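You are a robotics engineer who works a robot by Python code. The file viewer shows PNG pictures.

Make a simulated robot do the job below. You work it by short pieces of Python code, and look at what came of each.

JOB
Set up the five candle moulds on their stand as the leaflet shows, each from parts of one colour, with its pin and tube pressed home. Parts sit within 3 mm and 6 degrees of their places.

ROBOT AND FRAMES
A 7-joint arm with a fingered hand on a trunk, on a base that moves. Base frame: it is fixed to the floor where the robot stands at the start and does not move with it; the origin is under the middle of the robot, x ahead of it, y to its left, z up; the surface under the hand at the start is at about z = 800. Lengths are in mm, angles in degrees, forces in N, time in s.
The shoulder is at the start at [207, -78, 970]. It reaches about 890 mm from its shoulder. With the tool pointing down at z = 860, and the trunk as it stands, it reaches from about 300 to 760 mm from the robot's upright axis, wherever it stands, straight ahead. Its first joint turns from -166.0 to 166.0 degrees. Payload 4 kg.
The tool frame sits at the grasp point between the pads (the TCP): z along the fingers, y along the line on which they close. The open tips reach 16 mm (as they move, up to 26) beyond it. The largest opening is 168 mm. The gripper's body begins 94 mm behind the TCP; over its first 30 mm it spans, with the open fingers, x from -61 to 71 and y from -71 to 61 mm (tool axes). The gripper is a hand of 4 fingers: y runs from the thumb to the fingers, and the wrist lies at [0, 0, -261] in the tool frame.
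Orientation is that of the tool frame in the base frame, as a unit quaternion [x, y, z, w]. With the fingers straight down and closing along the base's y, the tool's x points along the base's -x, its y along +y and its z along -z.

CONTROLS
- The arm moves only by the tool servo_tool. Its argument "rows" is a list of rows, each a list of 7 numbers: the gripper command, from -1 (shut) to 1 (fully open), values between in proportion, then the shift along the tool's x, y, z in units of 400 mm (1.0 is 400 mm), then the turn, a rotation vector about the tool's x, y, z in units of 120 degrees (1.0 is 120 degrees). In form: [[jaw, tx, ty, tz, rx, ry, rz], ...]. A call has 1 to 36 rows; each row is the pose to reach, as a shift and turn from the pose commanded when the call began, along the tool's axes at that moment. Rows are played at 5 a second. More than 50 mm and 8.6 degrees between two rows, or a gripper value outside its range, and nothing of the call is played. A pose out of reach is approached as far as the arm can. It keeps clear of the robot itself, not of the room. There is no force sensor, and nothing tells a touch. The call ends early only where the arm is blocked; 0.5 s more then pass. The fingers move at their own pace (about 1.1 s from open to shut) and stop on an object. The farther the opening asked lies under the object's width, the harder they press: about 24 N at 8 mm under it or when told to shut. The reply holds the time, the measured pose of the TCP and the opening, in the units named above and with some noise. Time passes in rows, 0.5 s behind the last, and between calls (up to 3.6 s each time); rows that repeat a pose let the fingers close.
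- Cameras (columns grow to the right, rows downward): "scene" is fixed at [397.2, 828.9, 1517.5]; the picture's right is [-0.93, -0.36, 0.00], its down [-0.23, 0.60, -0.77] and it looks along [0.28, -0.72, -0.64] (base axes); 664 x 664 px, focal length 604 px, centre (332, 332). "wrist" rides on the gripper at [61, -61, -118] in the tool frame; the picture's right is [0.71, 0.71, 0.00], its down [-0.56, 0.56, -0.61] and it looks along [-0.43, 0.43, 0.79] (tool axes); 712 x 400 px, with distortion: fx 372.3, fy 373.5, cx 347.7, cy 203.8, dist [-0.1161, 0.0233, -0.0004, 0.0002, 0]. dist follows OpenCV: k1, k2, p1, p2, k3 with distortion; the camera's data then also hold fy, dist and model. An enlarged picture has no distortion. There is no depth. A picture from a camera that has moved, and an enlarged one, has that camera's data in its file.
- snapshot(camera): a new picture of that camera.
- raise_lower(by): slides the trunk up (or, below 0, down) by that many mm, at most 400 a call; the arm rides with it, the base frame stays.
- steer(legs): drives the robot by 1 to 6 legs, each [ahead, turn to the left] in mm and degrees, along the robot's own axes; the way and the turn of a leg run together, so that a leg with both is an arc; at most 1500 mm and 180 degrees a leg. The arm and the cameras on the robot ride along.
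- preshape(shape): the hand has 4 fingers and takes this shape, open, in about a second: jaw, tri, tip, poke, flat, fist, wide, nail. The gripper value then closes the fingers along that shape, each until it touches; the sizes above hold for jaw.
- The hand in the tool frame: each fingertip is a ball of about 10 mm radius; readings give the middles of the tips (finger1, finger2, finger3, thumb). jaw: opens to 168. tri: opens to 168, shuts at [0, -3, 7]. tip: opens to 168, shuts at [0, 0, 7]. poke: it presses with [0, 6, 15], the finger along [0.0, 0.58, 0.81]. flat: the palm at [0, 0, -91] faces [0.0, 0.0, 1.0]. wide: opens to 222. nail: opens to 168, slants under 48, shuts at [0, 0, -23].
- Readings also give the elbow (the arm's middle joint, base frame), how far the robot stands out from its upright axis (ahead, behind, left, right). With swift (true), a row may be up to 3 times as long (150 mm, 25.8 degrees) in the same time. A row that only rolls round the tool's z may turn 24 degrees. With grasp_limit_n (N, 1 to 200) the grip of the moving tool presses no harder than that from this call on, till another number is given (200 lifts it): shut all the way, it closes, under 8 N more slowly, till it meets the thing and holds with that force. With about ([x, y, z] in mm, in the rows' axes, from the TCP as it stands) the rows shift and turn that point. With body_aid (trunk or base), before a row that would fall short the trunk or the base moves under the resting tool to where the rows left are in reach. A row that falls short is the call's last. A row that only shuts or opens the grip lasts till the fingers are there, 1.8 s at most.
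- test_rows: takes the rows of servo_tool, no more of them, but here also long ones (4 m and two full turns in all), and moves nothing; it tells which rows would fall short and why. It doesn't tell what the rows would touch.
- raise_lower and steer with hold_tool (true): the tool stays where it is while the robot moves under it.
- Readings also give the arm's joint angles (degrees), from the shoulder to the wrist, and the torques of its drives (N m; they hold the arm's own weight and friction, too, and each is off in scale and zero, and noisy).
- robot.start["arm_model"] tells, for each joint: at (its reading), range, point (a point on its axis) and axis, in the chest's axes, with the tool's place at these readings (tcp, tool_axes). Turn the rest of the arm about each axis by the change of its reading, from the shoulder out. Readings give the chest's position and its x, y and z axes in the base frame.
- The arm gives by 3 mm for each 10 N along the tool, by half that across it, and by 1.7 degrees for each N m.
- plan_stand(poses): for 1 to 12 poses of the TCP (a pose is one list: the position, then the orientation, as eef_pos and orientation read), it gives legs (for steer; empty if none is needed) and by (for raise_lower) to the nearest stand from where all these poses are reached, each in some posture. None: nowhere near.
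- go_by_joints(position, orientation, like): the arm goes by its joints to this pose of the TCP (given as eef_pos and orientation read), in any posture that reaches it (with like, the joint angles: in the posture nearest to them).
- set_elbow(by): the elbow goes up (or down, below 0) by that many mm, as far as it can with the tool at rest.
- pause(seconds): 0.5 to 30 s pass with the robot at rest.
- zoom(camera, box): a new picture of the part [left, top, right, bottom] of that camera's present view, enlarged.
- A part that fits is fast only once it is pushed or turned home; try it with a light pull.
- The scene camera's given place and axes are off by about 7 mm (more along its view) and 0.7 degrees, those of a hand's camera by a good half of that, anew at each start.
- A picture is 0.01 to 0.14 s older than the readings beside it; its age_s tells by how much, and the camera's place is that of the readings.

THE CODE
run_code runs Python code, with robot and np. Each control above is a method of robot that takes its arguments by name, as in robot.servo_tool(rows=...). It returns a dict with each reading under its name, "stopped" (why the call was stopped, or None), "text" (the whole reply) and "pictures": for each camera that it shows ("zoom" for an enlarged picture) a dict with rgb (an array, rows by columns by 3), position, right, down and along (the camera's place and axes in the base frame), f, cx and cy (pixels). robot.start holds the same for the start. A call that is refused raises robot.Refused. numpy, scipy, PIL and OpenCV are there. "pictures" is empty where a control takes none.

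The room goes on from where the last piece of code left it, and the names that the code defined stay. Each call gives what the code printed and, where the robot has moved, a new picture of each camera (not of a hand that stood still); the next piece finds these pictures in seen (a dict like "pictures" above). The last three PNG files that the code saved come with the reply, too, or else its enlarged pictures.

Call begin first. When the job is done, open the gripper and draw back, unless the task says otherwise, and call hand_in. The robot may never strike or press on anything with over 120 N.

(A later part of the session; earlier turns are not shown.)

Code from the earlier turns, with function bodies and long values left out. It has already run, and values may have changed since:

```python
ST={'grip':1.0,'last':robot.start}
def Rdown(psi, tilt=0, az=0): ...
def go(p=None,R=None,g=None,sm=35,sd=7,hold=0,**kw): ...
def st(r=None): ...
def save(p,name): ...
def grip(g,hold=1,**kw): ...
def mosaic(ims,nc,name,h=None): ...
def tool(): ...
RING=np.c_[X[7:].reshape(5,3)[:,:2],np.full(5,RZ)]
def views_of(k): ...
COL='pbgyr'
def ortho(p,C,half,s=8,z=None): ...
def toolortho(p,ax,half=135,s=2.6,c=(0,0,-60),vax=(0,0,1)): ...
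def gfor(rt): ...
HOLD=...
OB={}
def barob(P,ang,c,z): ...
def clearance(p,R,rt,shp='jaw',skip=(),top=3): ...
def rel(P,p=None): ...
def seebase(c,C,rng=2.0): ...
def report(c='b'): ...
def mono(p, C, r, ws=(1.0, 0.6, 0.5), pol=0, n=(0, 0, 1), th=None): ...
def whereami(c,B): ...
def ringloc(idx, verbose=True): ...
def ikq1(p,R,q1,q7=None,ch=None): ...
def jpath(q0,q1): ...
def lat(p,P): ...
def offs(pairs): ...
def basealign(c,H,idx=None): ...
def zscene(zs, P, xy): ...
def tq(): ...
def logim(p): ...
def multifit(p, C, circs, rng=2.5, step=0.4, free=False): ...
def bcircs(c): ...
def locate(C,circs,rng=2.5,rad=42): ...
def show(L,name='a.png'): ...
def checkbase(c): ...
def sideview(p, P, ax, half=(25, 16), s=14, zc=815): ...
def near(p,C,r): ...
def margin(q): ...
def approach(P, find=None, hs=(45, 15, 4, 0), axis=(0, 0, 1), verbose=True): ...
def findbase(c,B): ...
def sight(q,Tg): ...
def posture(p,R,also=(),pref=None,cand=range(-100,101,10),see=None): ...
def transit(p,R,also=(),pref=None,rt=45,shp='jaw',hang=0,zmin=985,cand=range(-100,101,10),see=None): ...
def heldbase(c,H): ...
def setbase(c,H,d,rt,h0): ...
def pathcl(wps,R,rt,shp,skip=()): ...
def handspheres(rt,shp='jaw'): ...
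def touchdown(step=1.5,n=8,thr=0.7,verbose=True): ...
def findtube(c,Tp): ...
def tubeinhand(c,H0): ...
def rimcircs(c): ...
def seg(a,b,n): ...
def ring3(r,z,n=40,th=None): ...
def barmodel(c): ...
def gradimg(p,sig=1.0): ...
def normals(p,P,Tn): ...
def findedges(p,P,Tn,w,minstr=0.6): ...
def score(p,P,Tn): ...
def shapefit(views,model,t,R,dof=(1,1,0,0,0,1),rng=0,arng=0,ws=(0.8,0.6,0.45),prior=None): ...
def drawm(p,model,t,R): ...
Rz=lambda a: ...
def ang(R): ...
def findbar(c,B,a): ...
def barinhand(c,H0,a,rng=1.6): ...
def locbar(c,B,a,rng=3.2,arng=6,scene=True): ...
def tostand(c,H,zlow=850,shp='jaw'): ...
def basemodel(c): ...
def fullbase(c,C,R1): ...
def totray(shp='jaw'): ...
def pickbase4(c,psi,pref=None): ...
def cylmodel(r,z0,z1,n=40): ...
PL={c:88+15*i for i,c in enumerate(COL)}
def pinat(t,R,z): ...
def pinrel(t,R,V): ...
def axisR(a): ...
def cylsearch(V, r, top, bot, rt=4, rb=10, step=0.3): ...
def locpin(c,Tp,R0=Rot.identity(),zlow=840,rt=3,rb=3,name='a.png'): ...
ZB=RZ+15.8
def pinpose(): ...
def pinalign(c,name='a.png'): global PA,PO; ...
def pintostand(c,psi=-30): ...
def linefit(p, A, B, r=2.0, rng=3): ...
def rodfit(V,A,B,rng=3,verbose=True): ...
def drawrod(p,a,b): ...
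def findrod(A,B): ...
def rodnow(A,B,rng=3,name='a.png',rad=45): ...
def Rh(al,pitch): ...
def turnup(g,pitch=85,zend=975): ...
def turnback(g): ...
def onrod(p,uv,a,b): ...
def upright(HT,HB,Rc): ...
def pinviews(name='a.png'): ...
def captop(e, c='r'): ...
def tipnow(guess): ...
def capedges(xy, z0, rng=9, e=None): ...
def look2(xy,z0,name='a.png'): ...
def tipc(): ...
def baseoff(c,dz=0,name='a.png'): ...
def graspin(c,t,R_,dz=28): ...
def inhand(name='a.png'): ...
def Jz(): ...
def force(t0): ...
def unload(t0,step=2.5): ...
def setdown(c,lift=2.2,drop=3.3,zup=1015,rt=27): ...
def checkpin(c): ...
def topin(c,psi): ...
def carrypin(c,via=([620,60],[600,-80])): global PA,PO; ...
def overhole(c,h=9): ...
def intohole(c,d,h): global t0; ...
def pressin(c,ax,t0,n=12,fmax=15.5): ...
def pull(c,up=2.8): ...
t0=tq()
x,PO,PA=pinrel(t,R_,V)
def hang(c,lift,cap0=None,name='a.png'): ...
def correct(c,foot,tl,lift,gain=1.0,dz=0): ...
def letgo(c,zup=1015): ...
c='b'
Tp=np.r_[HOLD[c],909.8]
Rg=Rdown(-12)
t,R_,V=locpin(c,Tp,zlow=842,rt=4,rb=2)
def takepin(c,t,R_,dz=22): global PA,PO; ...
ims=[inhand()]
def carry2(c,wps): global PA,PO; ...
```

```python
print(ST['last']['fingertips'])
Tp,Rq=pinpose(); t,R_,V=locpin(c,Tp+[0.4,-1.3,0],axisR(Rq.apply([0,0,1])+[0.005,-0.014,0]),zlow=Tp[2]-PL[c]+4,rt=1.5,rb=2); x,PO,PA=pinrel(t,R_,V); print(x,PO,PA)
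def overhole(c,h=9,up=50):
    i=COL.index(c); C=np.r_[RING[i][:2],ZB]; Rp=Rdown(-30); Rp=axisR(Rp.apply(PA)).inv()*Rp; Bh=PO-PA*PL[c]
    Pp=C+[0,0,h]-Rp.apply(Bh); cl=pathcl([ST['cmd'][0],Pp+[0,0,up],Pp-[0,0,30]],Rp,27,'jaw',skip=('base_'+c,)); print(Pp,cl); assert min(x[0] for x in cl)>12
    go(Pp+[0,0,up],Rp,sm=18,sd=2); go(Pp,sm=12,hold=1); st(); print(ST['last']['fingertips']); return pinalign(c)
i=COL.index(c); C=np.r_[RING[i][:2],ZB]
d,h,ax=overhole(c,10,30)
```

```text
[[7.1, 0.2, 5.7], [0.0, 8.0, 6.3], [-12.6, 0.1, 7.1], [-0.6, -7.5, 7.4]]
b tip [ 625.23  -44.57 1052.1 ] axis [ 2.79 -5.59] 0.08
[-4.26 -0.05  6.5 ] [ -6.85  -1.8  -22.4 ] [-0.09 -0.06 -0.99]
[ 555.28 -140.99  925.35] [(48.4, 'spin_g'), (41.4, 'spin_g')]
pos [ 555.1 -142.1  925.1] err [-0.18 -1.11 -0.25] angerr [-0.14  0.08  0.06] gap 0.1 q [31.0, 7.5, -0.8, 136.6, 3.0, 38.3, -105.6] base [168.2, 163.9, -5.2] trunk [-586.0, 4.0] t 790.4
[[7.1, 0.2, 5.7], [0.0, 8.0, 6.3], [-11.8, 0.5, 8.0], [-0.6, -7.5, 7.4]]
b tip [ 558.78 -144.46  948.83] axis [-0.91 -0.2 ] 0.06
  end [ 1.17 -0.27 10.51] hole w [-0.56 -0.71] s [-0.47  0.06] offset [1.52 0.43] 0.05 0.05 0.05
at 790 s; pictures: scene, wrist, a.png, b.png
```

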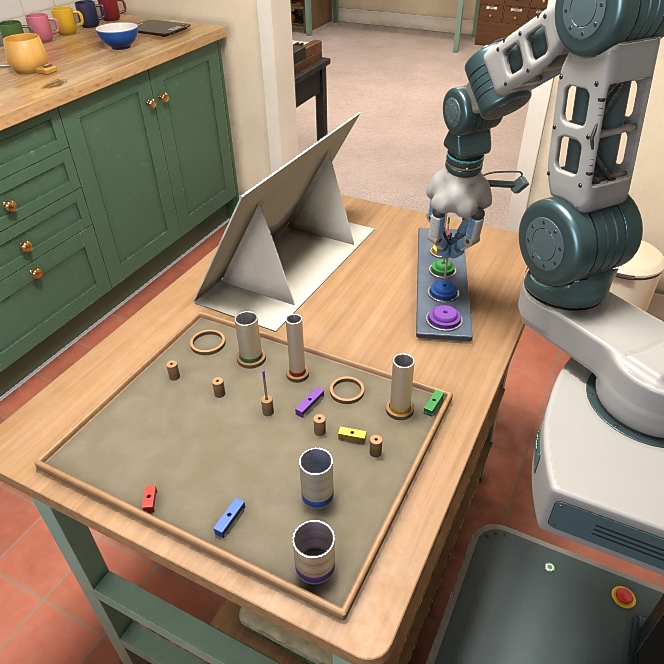

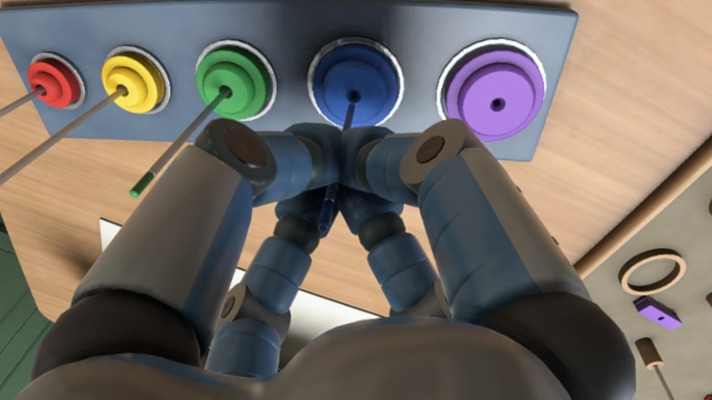

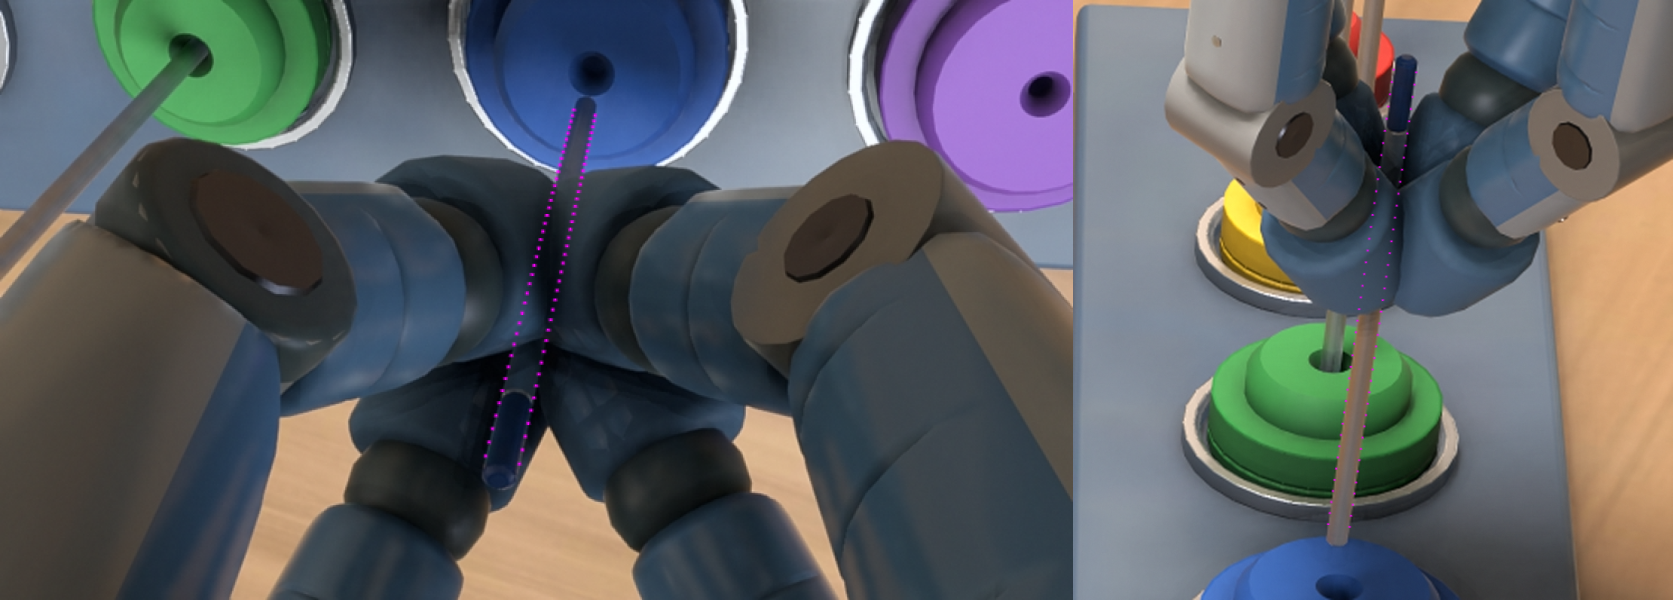

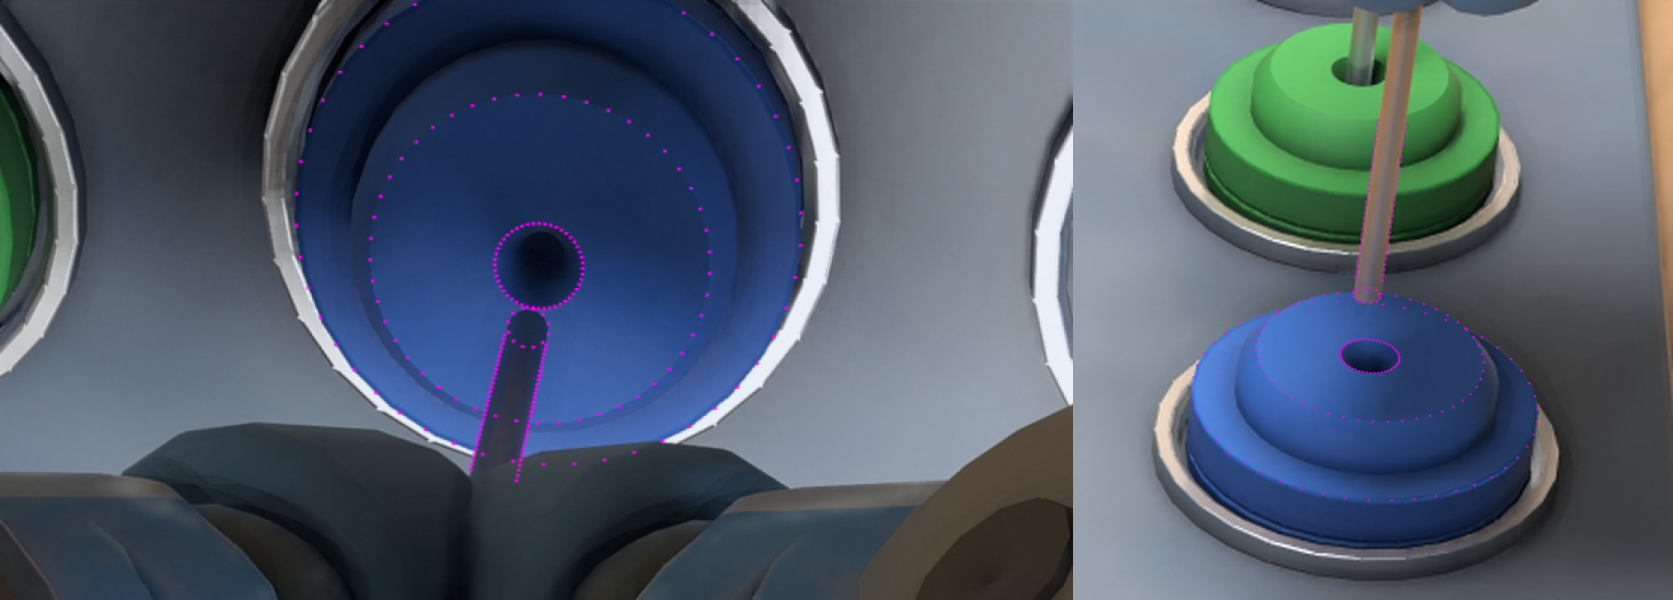

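```python
print([j['range'] for j in robot.start['arm_model']['joints']] if isinstance(robot.start['arm_model'],dict) and 'joints' in robot.start['arm_model'] else robot.start['arm_model'])
print(ikq1(ST['cmd'][0]-[0,0,35],ST['cmd'][1],31))
```

```text
{'at': [27.95, -12.01, -10.22, 94.73, 0.01, 95.49, -105.95], 'range': [[-164.0, 164.0], [-135.0, 135.0], [-84.0, 118.0], [2.0, 147.0], [-84.0, 84.0], [-115.0, 115.0], [-172.0, 172.0]], 'point': [[60.0, 0.0, -159.7], [206.6, -77.8, -79.7], [206.6, -77.8, 0.1], [195.9, -74.7, 264.6], [395.0, -131.6, 320.6], [466.7, -152.1, 327.8], [466.7, -152.1, 257.8]], 'axis': [[0.0, 0.0, -1.0], [0.0, 0.0, -1.0], [0.2746, 0.9616, 0.0], [0.2746, 0.9616, 0.0], [0.0921, -0.0263, -0.9954], [0.2747, 0.9615, 0.0], [0.0, 0.0, -1.0]], 'slides': [False, False, False, False, False, False, False], 'tcp': [466.7, -152.1, 67.0], 'tool_axes': [[-1.0, -0.0001, 0.0], [-0.0001, 1.0, 0.0], [0.0, 0.0, -1.0]]}
(array([  31.  ,    7.81,    5.42,  138.63,    2.46,   30.14, -105.13]), np.float64(3.7321439038949826e-06))
at 790 s; pictures: none, as the robot has not moved
```

```python
d,h,ax=intohole(c,d,h); print(ST['last']['fingertips'])
```

```text
b tip [ 556.08 -144.25  941.46] axis [-2.    0.51] 0.06
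  end [ 0.33 -1.34  3.19] hole w [-1.3  -0.25] s [-0.47  0.05] offset [ 0.76 -1.14] 0.04 0.06 0.05
F -0.37827253356285434
b tip [ 557.05 -141.7   932.41] axis [-1.24  1.04] 0.06
  end [-0.09  0.19 -5.89] hole w [ 0.4  -0.12] s [-0.47  0.07] offset [0.21 0.45] 0.06 0.05 0.05
[[5.2, -0.9, 6.1], [0.0, 8.0, 6.3], [-11.8, 0.5, 8.0], [0.2, -7.6, 7.5]]
at 793 s; pictures: scene, wrist, a.png, b.png
```

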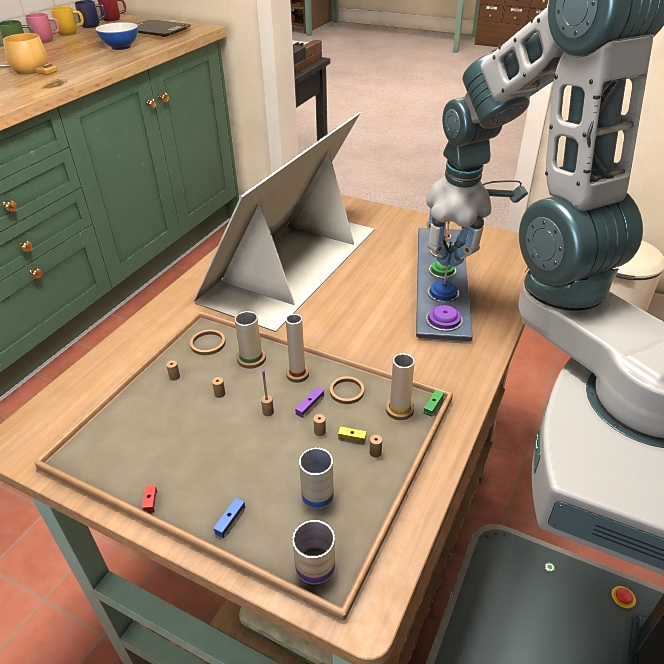

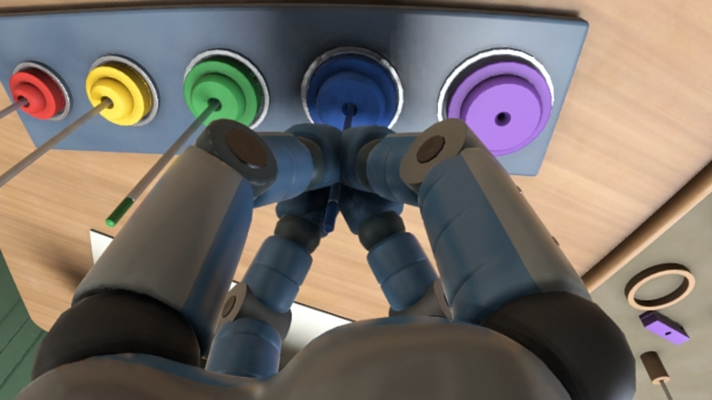

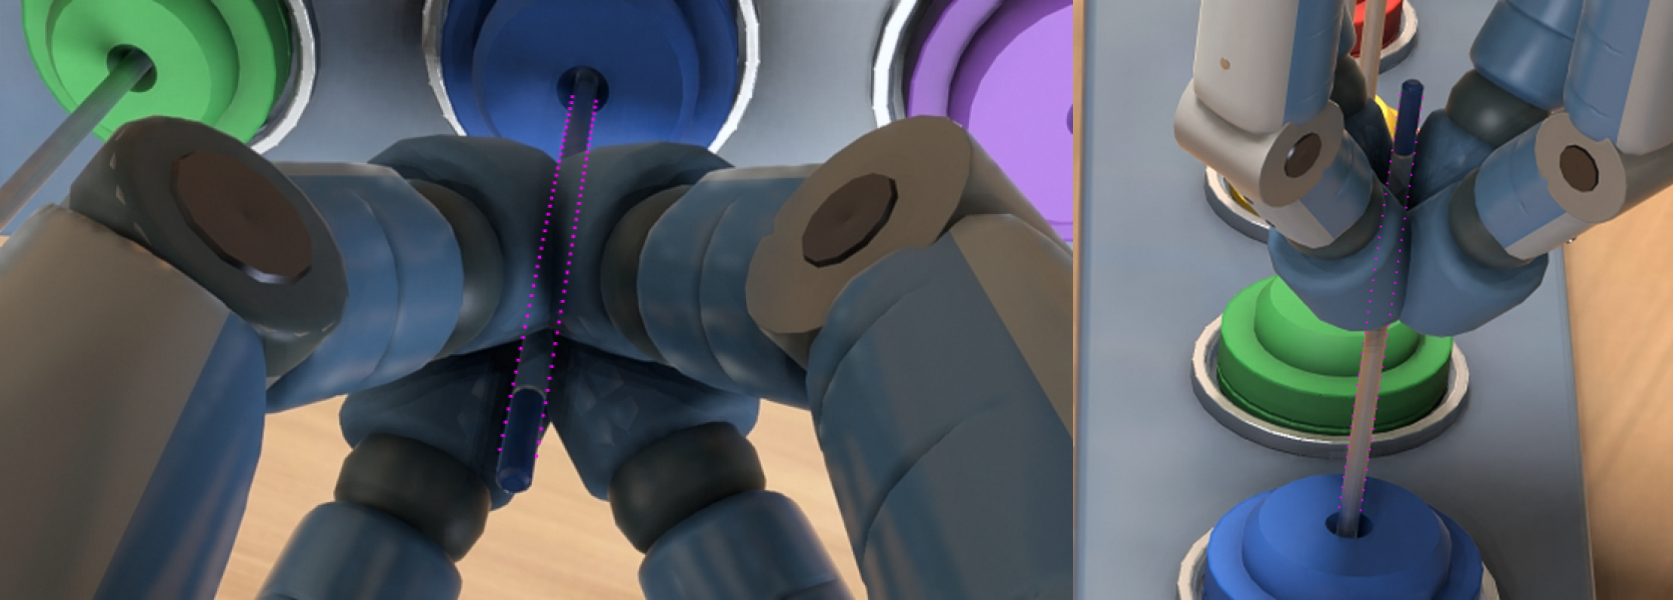

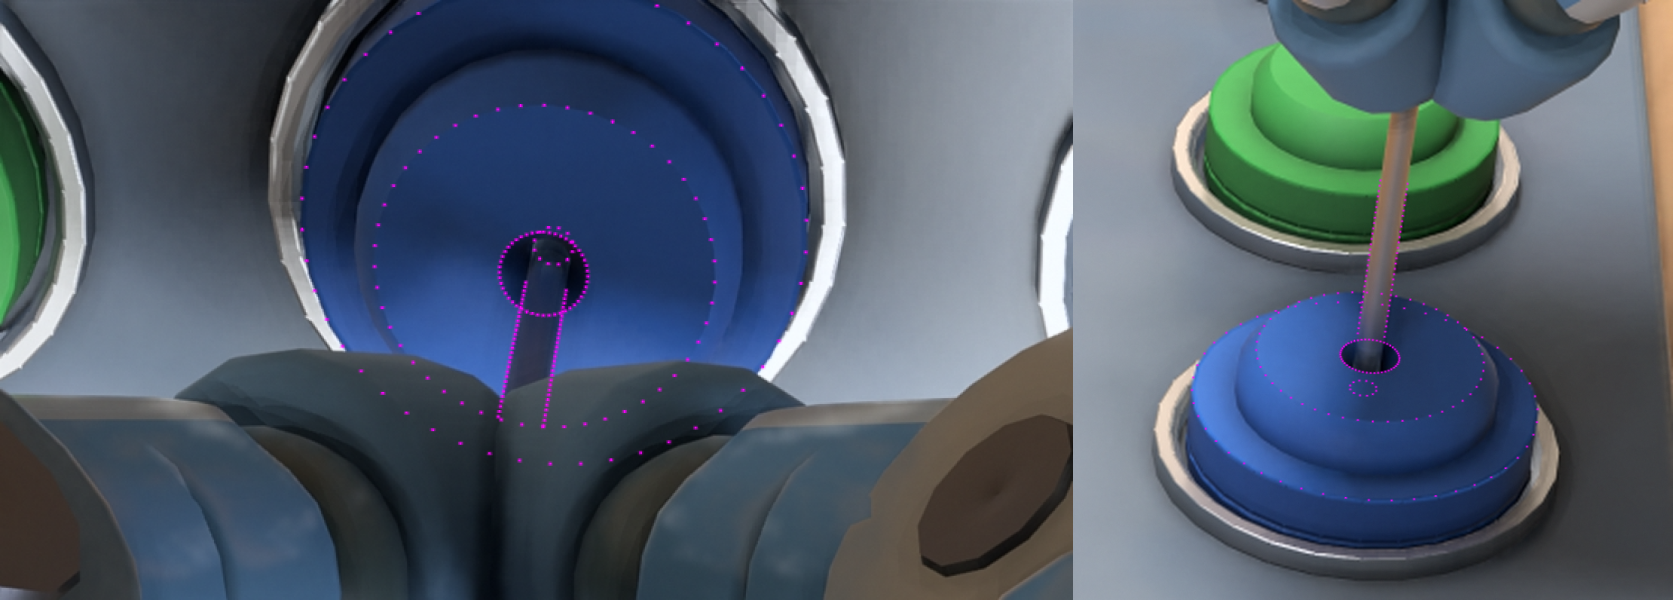

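```python
b=pressin(c,ax,t0,n=7,fmax=2.2)
grip(gfor(27),hold=3); print(ST['last']['fingertips'])
home=953.7-15*(4-i)
go(np.r_[C[:2],home+15.6-22]-Rdown(-30).apply([0,0.8,0]),Rdown(-30),sm=3,sd=1.5,hold=1); st()
foot,tl=hang(c,0,C[:2]); print(capedges(C[:2],home+16,5)[1]-home)
```

```text
906.6 [ 554.3  -140.54  907.14] F -0.2 cap vs home 7.5
904.6 [ 555.53 -141.38  904.93] F -0.5 cap vs home 4.2
902.6 [ 554.31 -141.17  902.66] F -0.5 cap vs home 2.4
900.6 [ 555.51 -140.92  900.43] F -0.5 cap vs home 0.0
898.6 [ 555.68 -142.02  899.25] F 3.0 cap vs home 0.1
[[7.2, -0.5, 7.5], [0.0, 8.0, 6.3], [-11.4, -0.6, 7.1], [0.2, -7.8, 7.7]]
[[27.3, -0.1, 7.7], [0.5, 26.3, 7.0], [-27.5, -0.5, 7.0], [-0.1, -26.7, 6.8]]
pos [ 559.3 -144.2  903.2] err [0.46 0.26 0.9 ] angerr [-0.11  0.03  0.09] gap 33.1 q [32.8, 7.4, 8.0, 131.2, 0.1, 40.6, -105.4] base [168.2, 163.9, -5.2] trunk [-586.0, 4.0] t 800.4
hole [-0.44  0.8 ] cap [-0.11  1.12] tilt deg [0.25 0.23] foot [-0.52  0.72]
0.2000000000189175
at 800 s; pictures: scene, wrist, a.png
```

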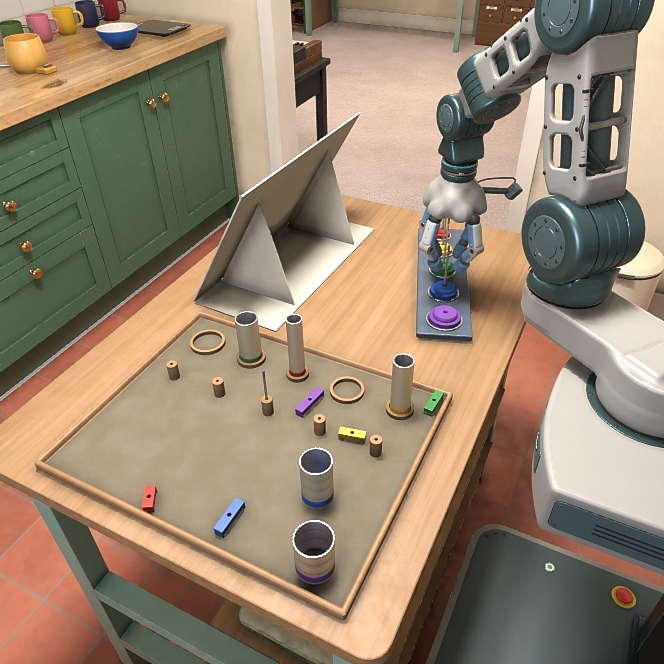

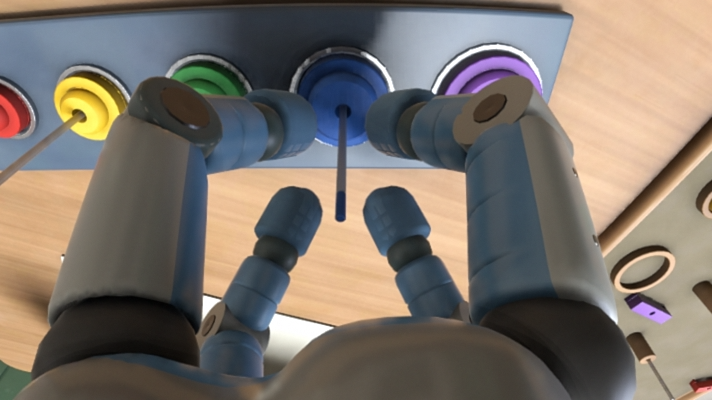

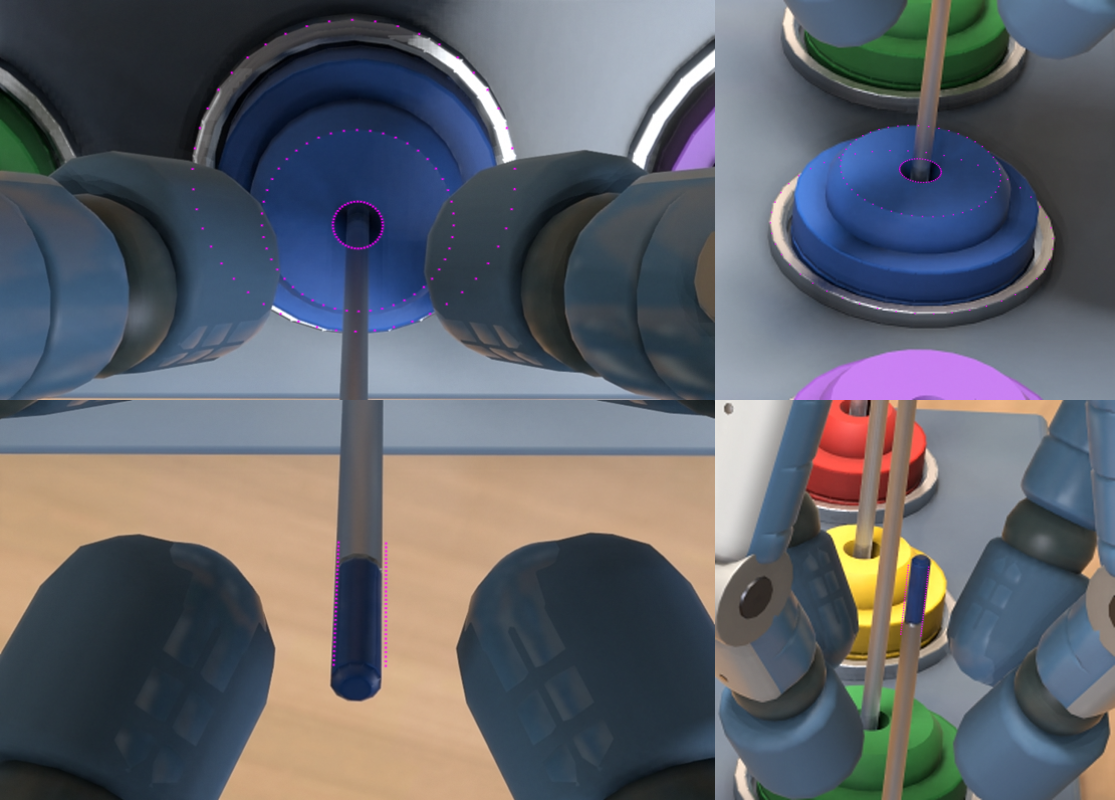

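```python
def regrip_press(c,fmax=14,n=6):
    global t0,PO,PA
    i=COL.index(c); C=np.r_[RING[i][:2],ZB]; home=953.7-15*(4-i)
    t0=tq(); grip(-1,hold=3,grasp_limit_n=12); print(ST['last']['fingertips'])
    tt,RT=tool(); pc=tt+RT.apply(tipc()); print('pinch',pc-C)
    go(ST['cmd'][0]+np.r_[(C-pc)[:2]*0.8,0],hold=1)
    PO=np.r_[tipc()[:2],-(home+15.6-tt[2])]; PA=np.array([0,0,-1.])
    pressin(c,np.zeros(3),t0,n=n,fmax=fmax)
regrip_press(c); pull(c,2.3)
```

```text
[[7.9, 0.3, 6.6], [0.2, 10.0, 6.5], [-8.6, -0.4, 6.8], [0.4, -7.2, 6.0]]
pinch [ 0.48  1.32 61.11]
900.3 [ 558.21 -145.06  901.34] F 3.4 cap vs home 0.8
898.3 [ 558.24 -145.59  900.79] F 5.5 cap vs home 1.0
896.3 [ 557.96 -145.42  900.45] F 9.3 cap vs home 0.6
894.3 [ 558.55 -145.77  900.11] F 10.5 cap vs home 1.0
892.3 [ 558.65 -145.44  899.14] F 14.8 cap vs home 0.8
[[8.7, 0.0, 6.6], [0.1, 9.7, 6.9], [-9.6, 0.1, 5.8], [0.4, -7.2, 6.0]]
  unload 899.0 [ 559.12 -144.81  900.72] 2.3
  unload 900.0 [ 557.54 -144.71  900.88] 1.6
  unload 900.8 [ 558.02 -144.76  900.85] 0.4
0.5500000000185992
[ 559.22 -144.44  903.58] -0.7127189479170657 3.5500000000176897
at 809 s; pictures: scene, wrist, a.png
```

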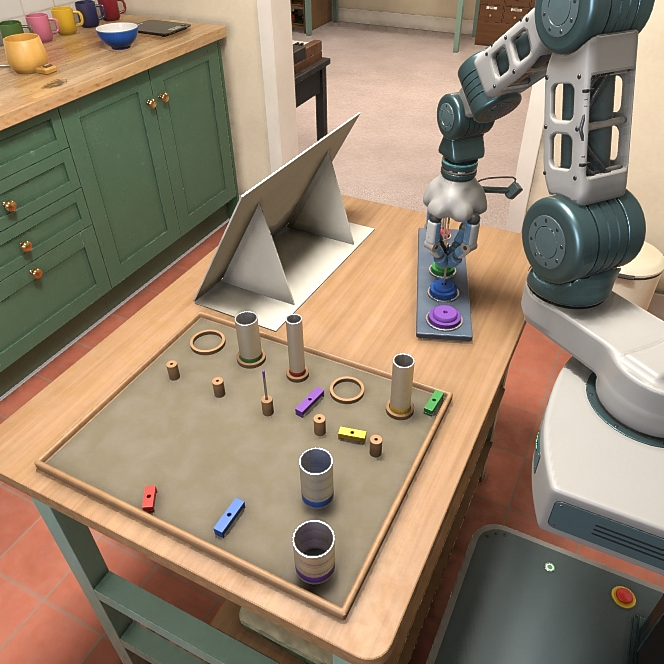

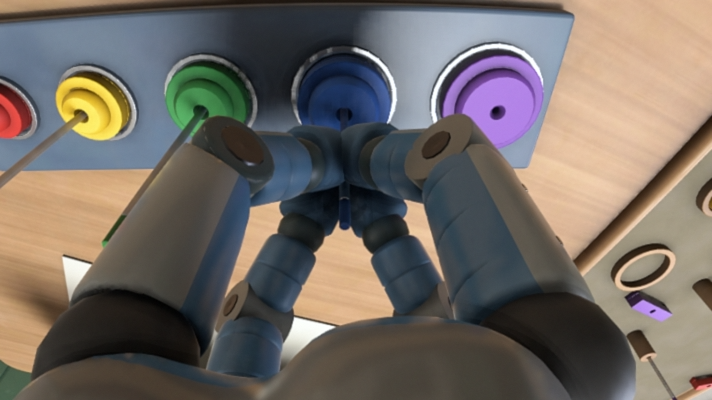

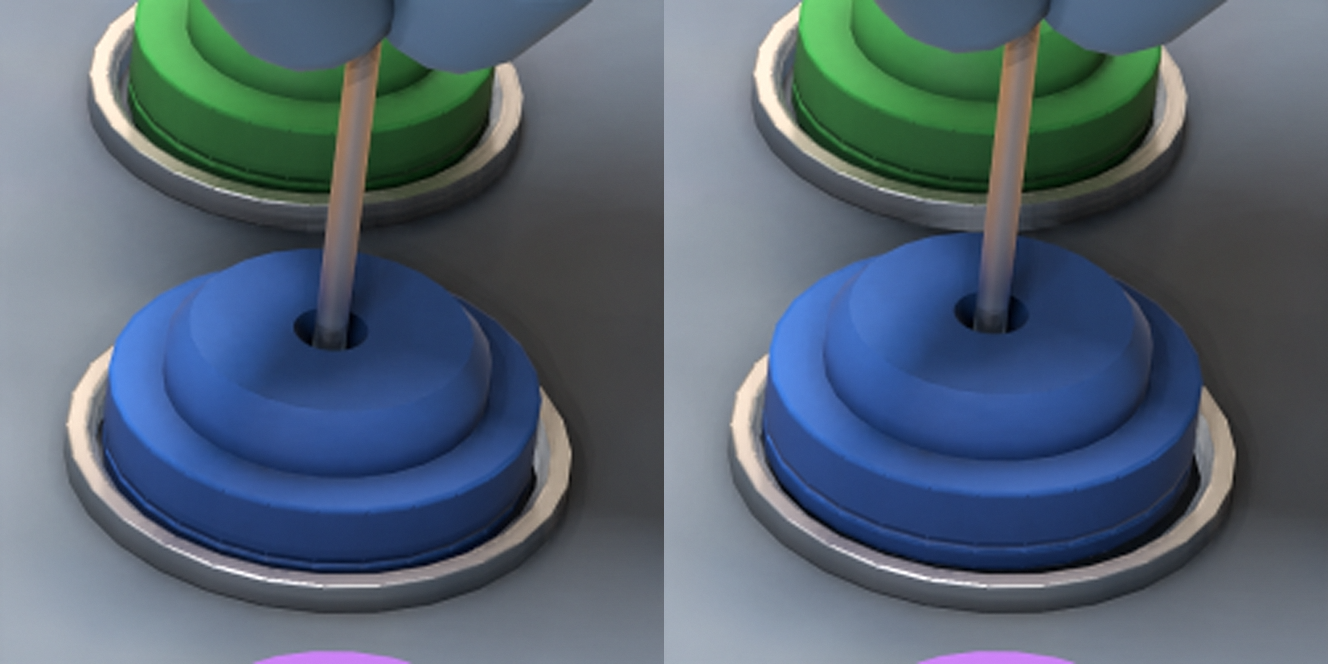

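```python
def reseat(c,lift=2.6):
    foot,tl=hang(c,lift)
    correct(c,foot,tl,lift,gain=0.7,dz=-1.2); foot,tl=hang(c,lift-1.2)
    correct(c,foot,tl,lift-1.2,gain=0.5,dz=-1.3); F=force(t0); print(F)
    for k in range(4):
        if F>2: break
        go(ST['cmd'][0]-[0,0,1],hold=1); F=force(t0); print(F)
    return hang(c,0)
foot,tl=reseat(c)
```

```text
hole [0.72 0.51] cap [1.32 1.19] tilt deg [0.44 0.49] foot [0.57 0.35]
hole [0.25 0.21] cap [0.08 0.65] tilt deg [-0.12  0.32] foot [0.29 0.1 ]
0.22077115959950802
3.2982306694565007
hole [ 0.5  -0.69] cap [ 0.48 -0.35] tilt deg [-0.01  0.25] foot [ 0.5  -0.78]
at 812 s; pictures: scene, wrist, a.png
```

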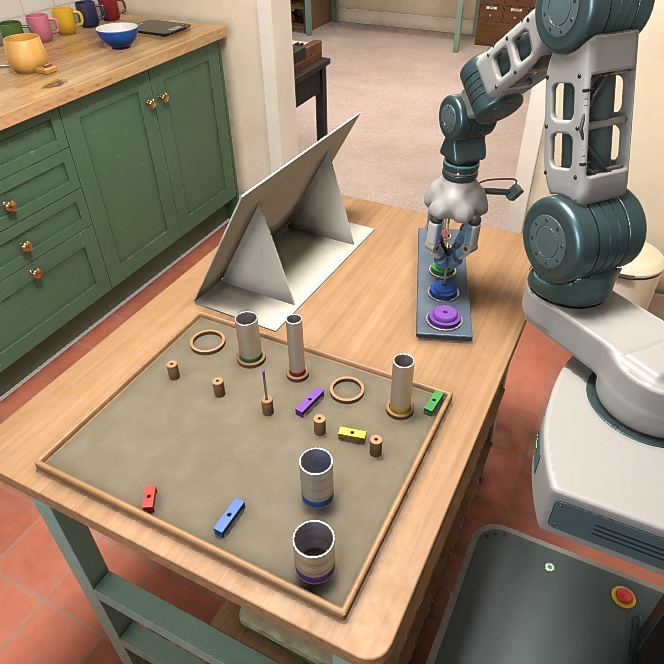

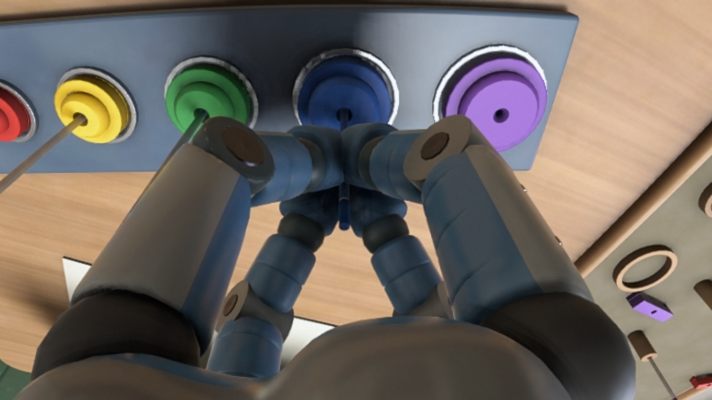

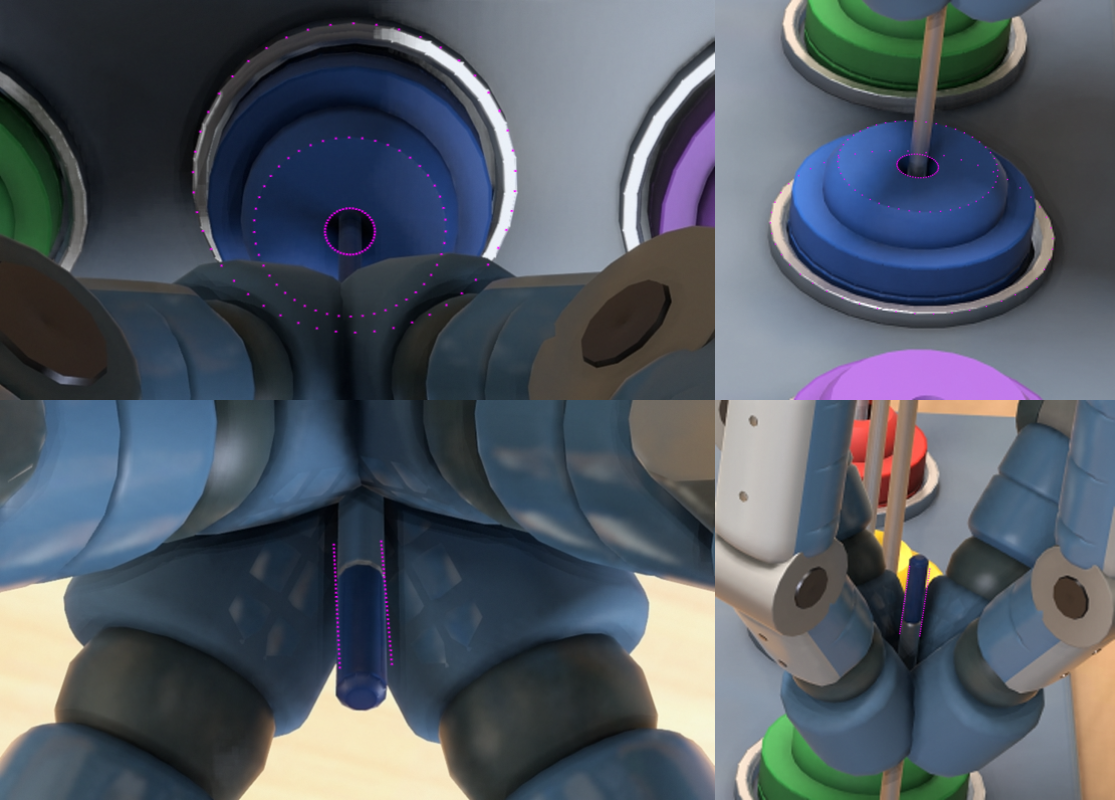

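```python
letgo(c)
```

```text
pos [ 557.3 -146.  1014.6] err [-0.25  0.56 -0.4 ] angerr [ 0.11 -0.03  0.09] gap 35.0 q [32.0, 9.2, -4.6, 120.3, -0.3, 64.4, -106.1] base [168.2, 163.9, -5.2] trunk [-586.0, 4.0] t 816.2
   [ 0.75 -0.82] ring [-0.63 -0.18] 0.04 0.11
   [ 0.64 -1.54] ring [-0.03  0.39] 0.05 0.1
base off [ 0.53 -0.88]
b tip [ 559.97 -144.75  924.3 ] axis [ 0.06 -0.07] 0.07
cap 0.5500000000181444
at 816 s; pictures: scene, wrist, b.png, a.png
```

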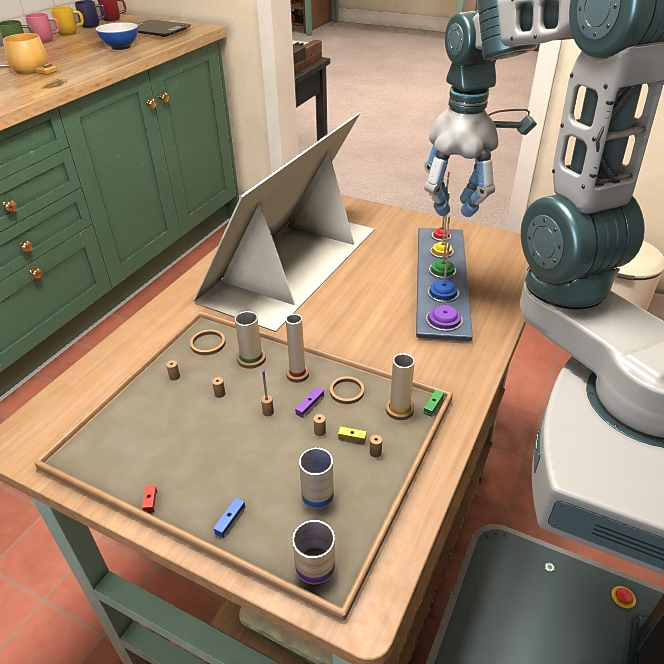

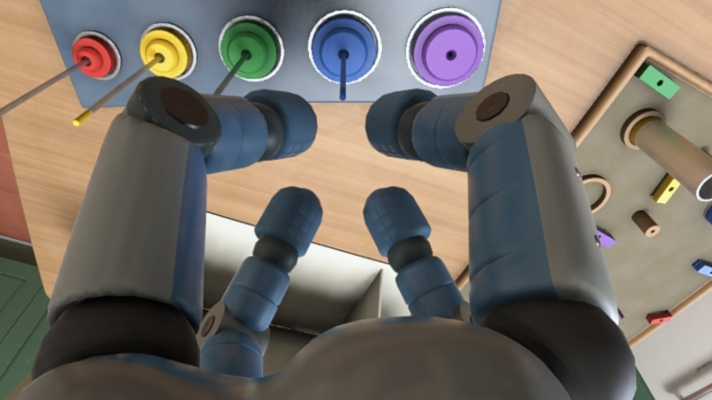

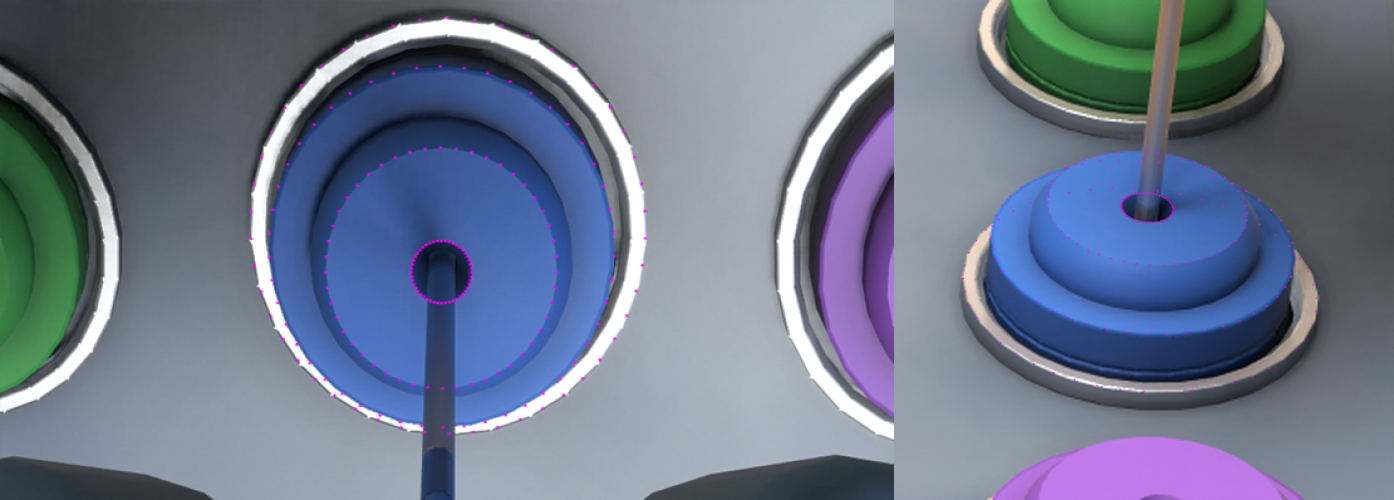

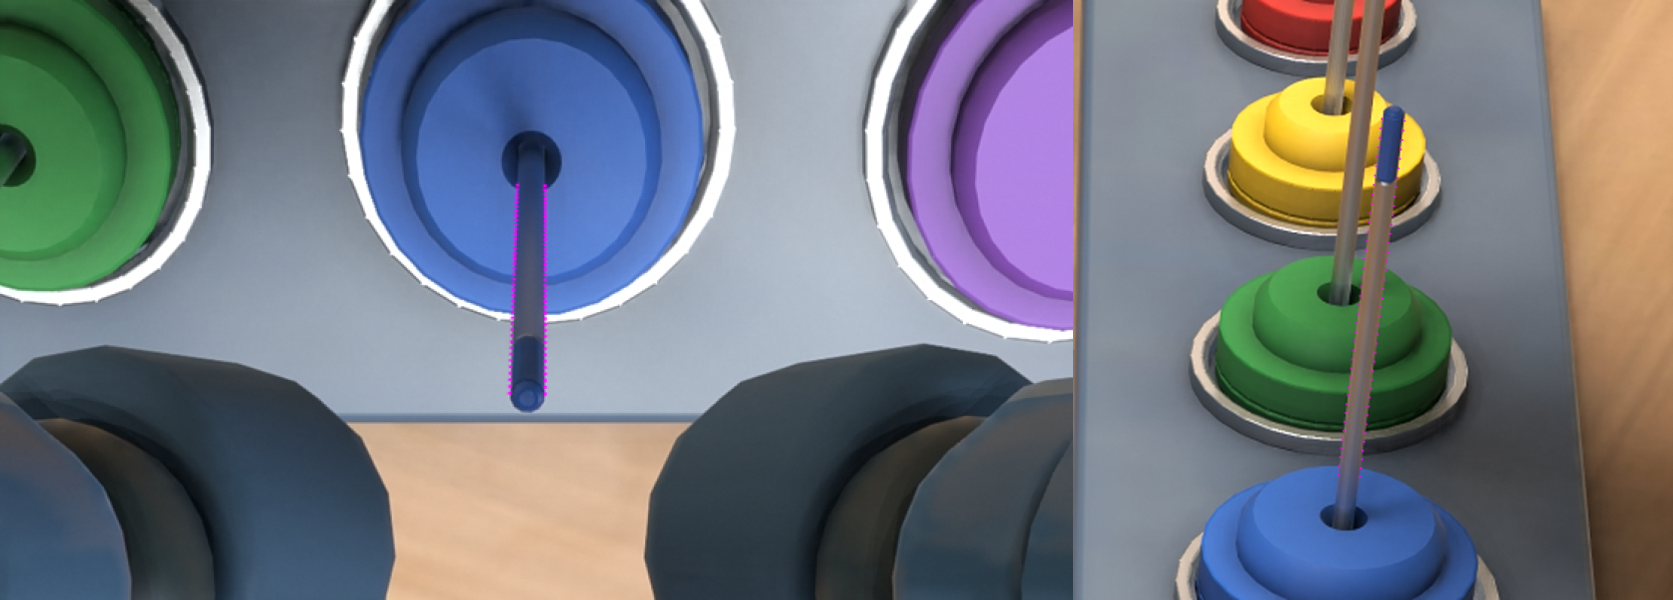

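```python
c='p'; i=0; C=np.r_[RING[i][:2],ZB]; Tp=np.r_[HOLD[c],894.8]; Rg=Rdown(-32)
print(clearance(Tp-[0,0,20],Rg,27,skip=('pin_p',)))
totray('jaw')
transit([*HOLD[c],1010],Rg,[([*HOLD[c],Tp[2]-20],Rg)],rt=27,see=Tp-[0,0,30],cand=[30,40]); st()
print(pathcl([ST['cmd'][0],Tp+[0,0,25]],Rg,27,'jaw',skip=('pin_'+c,)))
go(Tp+[0,0,25],sm=15,hold=1); st()
t,R_,V=locpin(c,Tp,zlow=842,rt=4,rb=2); print(rel(t),capedges(t[:2],Tp[2],6)[:2])
```

```text
[(21.6, 'tube_r'), (24.3, 'hold_p'), (43.7, 'bar_p')]
posture [array([ 50., -62.,  -8., 118.,  -0.,  70., -43.])] 5 path [ 557.4  -144.9  1030.47    0.  ] [ 612.68   60.   1040.      0.12] (85.9, 'spin_g') None
posture [array([ 30., -61.,  24.,  85.,  -0.,  71., -32.]), array([ 30., -61.,  36.,  95.,  -0.,  49., -32.])] 6 path [ 598.97   61.06 1010.      0.  ] [ 741.7   249.6  1041.24    0.17] (80.1, 'tube_r') 140
pos [ 742.3  251.2 1010.5] err [0.6 1.6 0.5] angerr [-0.02  0.36 -0.05] gap 35.0 q [25.6, -55.3, 21.8, 87.4, -0.2, 71.1, -33.1] base [168.2, 163.9, -5.2] trunk [-586.0, 4.0] t 820.9
[(32.2, 'tube_r')]
pos [740.3 250.1 919.5] err [-1.4  0.5 -0.3] angerr [ 0.03  0.11 -0.05] gap 35.0 q [30.1, -60.8, 30.5, 93.4, 0.0, 56.1, -32.3] base [168.2, 163.9, -5.2] trunk [-586.0, 4.0] t 822.9
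p tip [742.76 249.44 894.8 ] axis [ 0.33 -0.37] 0.06
[-1.65  0.54 24.76] (np.float64(895.9000000000044), np.float64(879.2000000000196))
at 823 s; pictures: scene, wrist, a.png
```

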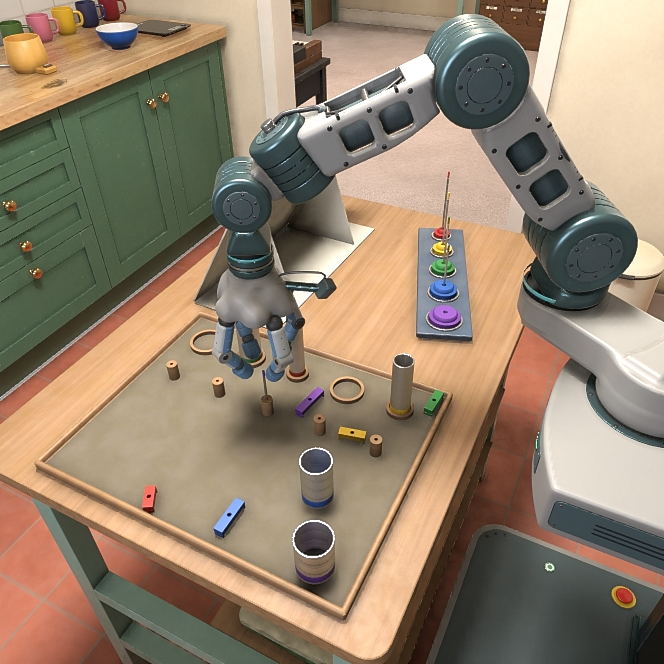

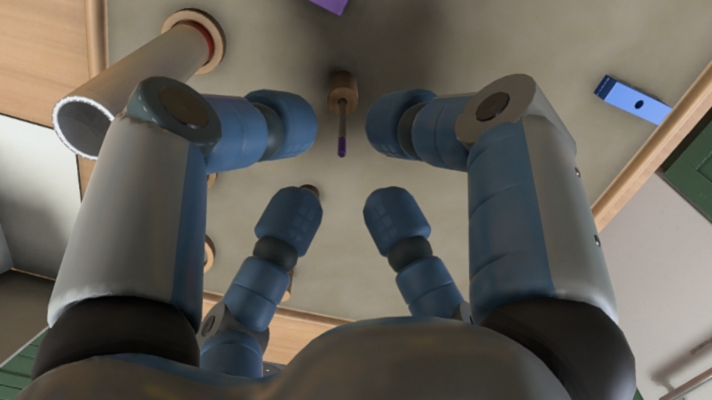

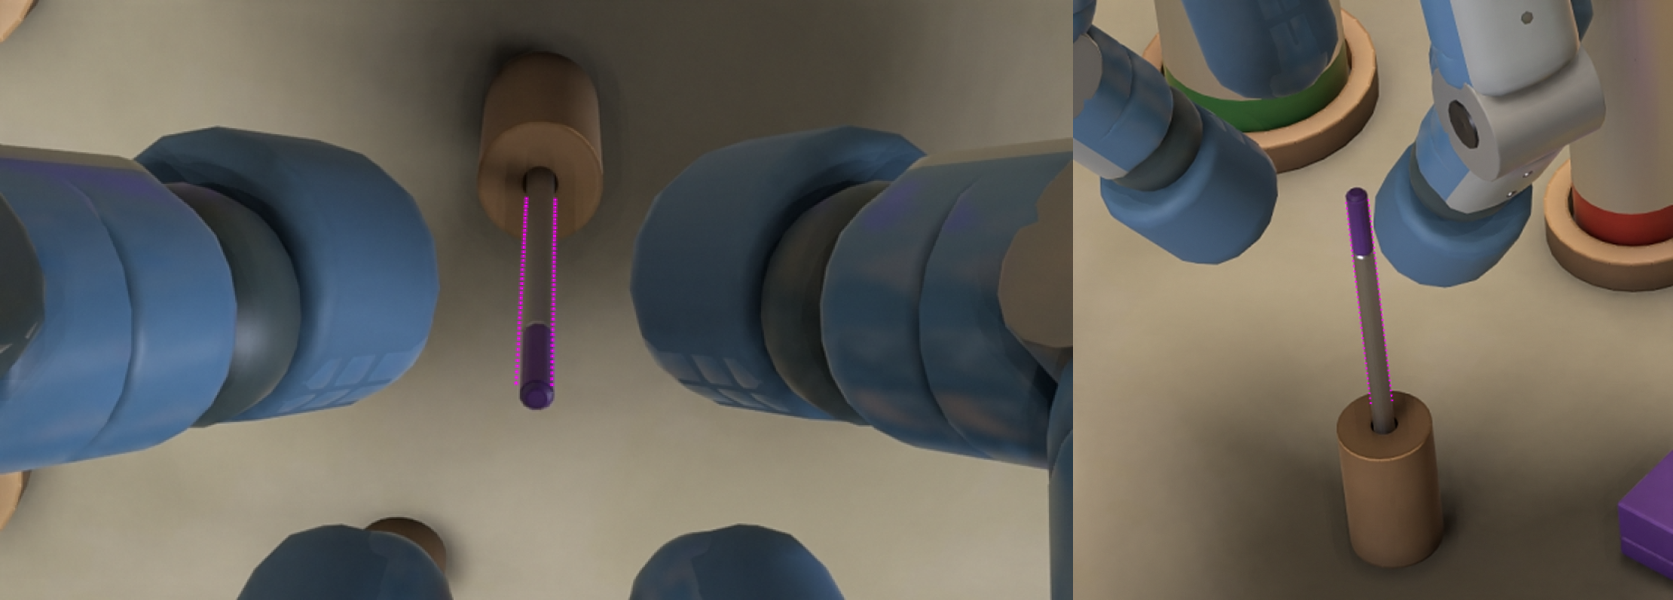

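```python
hx,pc=graspin(c,t,R_,20); z0=inhand(); save(z0,'b.png')
```

```text
holder [742.21 250.06] P [742.47 249.11 874.8 ] [(20.8, 'tube_r'), (23.9, 'hold_p'), (44.1, 'bar_p')]
 h 22 err [-0.04 -0.77  0.75] seen [0. 0. 0.] tq [-14.94  -3.96   0.13   0.  ]
 h 8 err [1.28 0.96 0.11] seen [0. 0. 0.] tq [-14.82  -4.1    0.06   0.06]
 h 0 err [-0.14  0.74 -0.15] seen [0. 0. 0.] tq [-15.2   -3.82   0.03   0.02]
[[8.7, -0.2, 7.5], [0.1, 9.9, 7.4], [-9.3, 0.2, 7.6], [-0.3, -7.7, 7.8]] [-0.3   1.1   7.58]
pinch at [742.86 250.9  866.79]
at 828 s; pictures: scene, wrist, b.png
```

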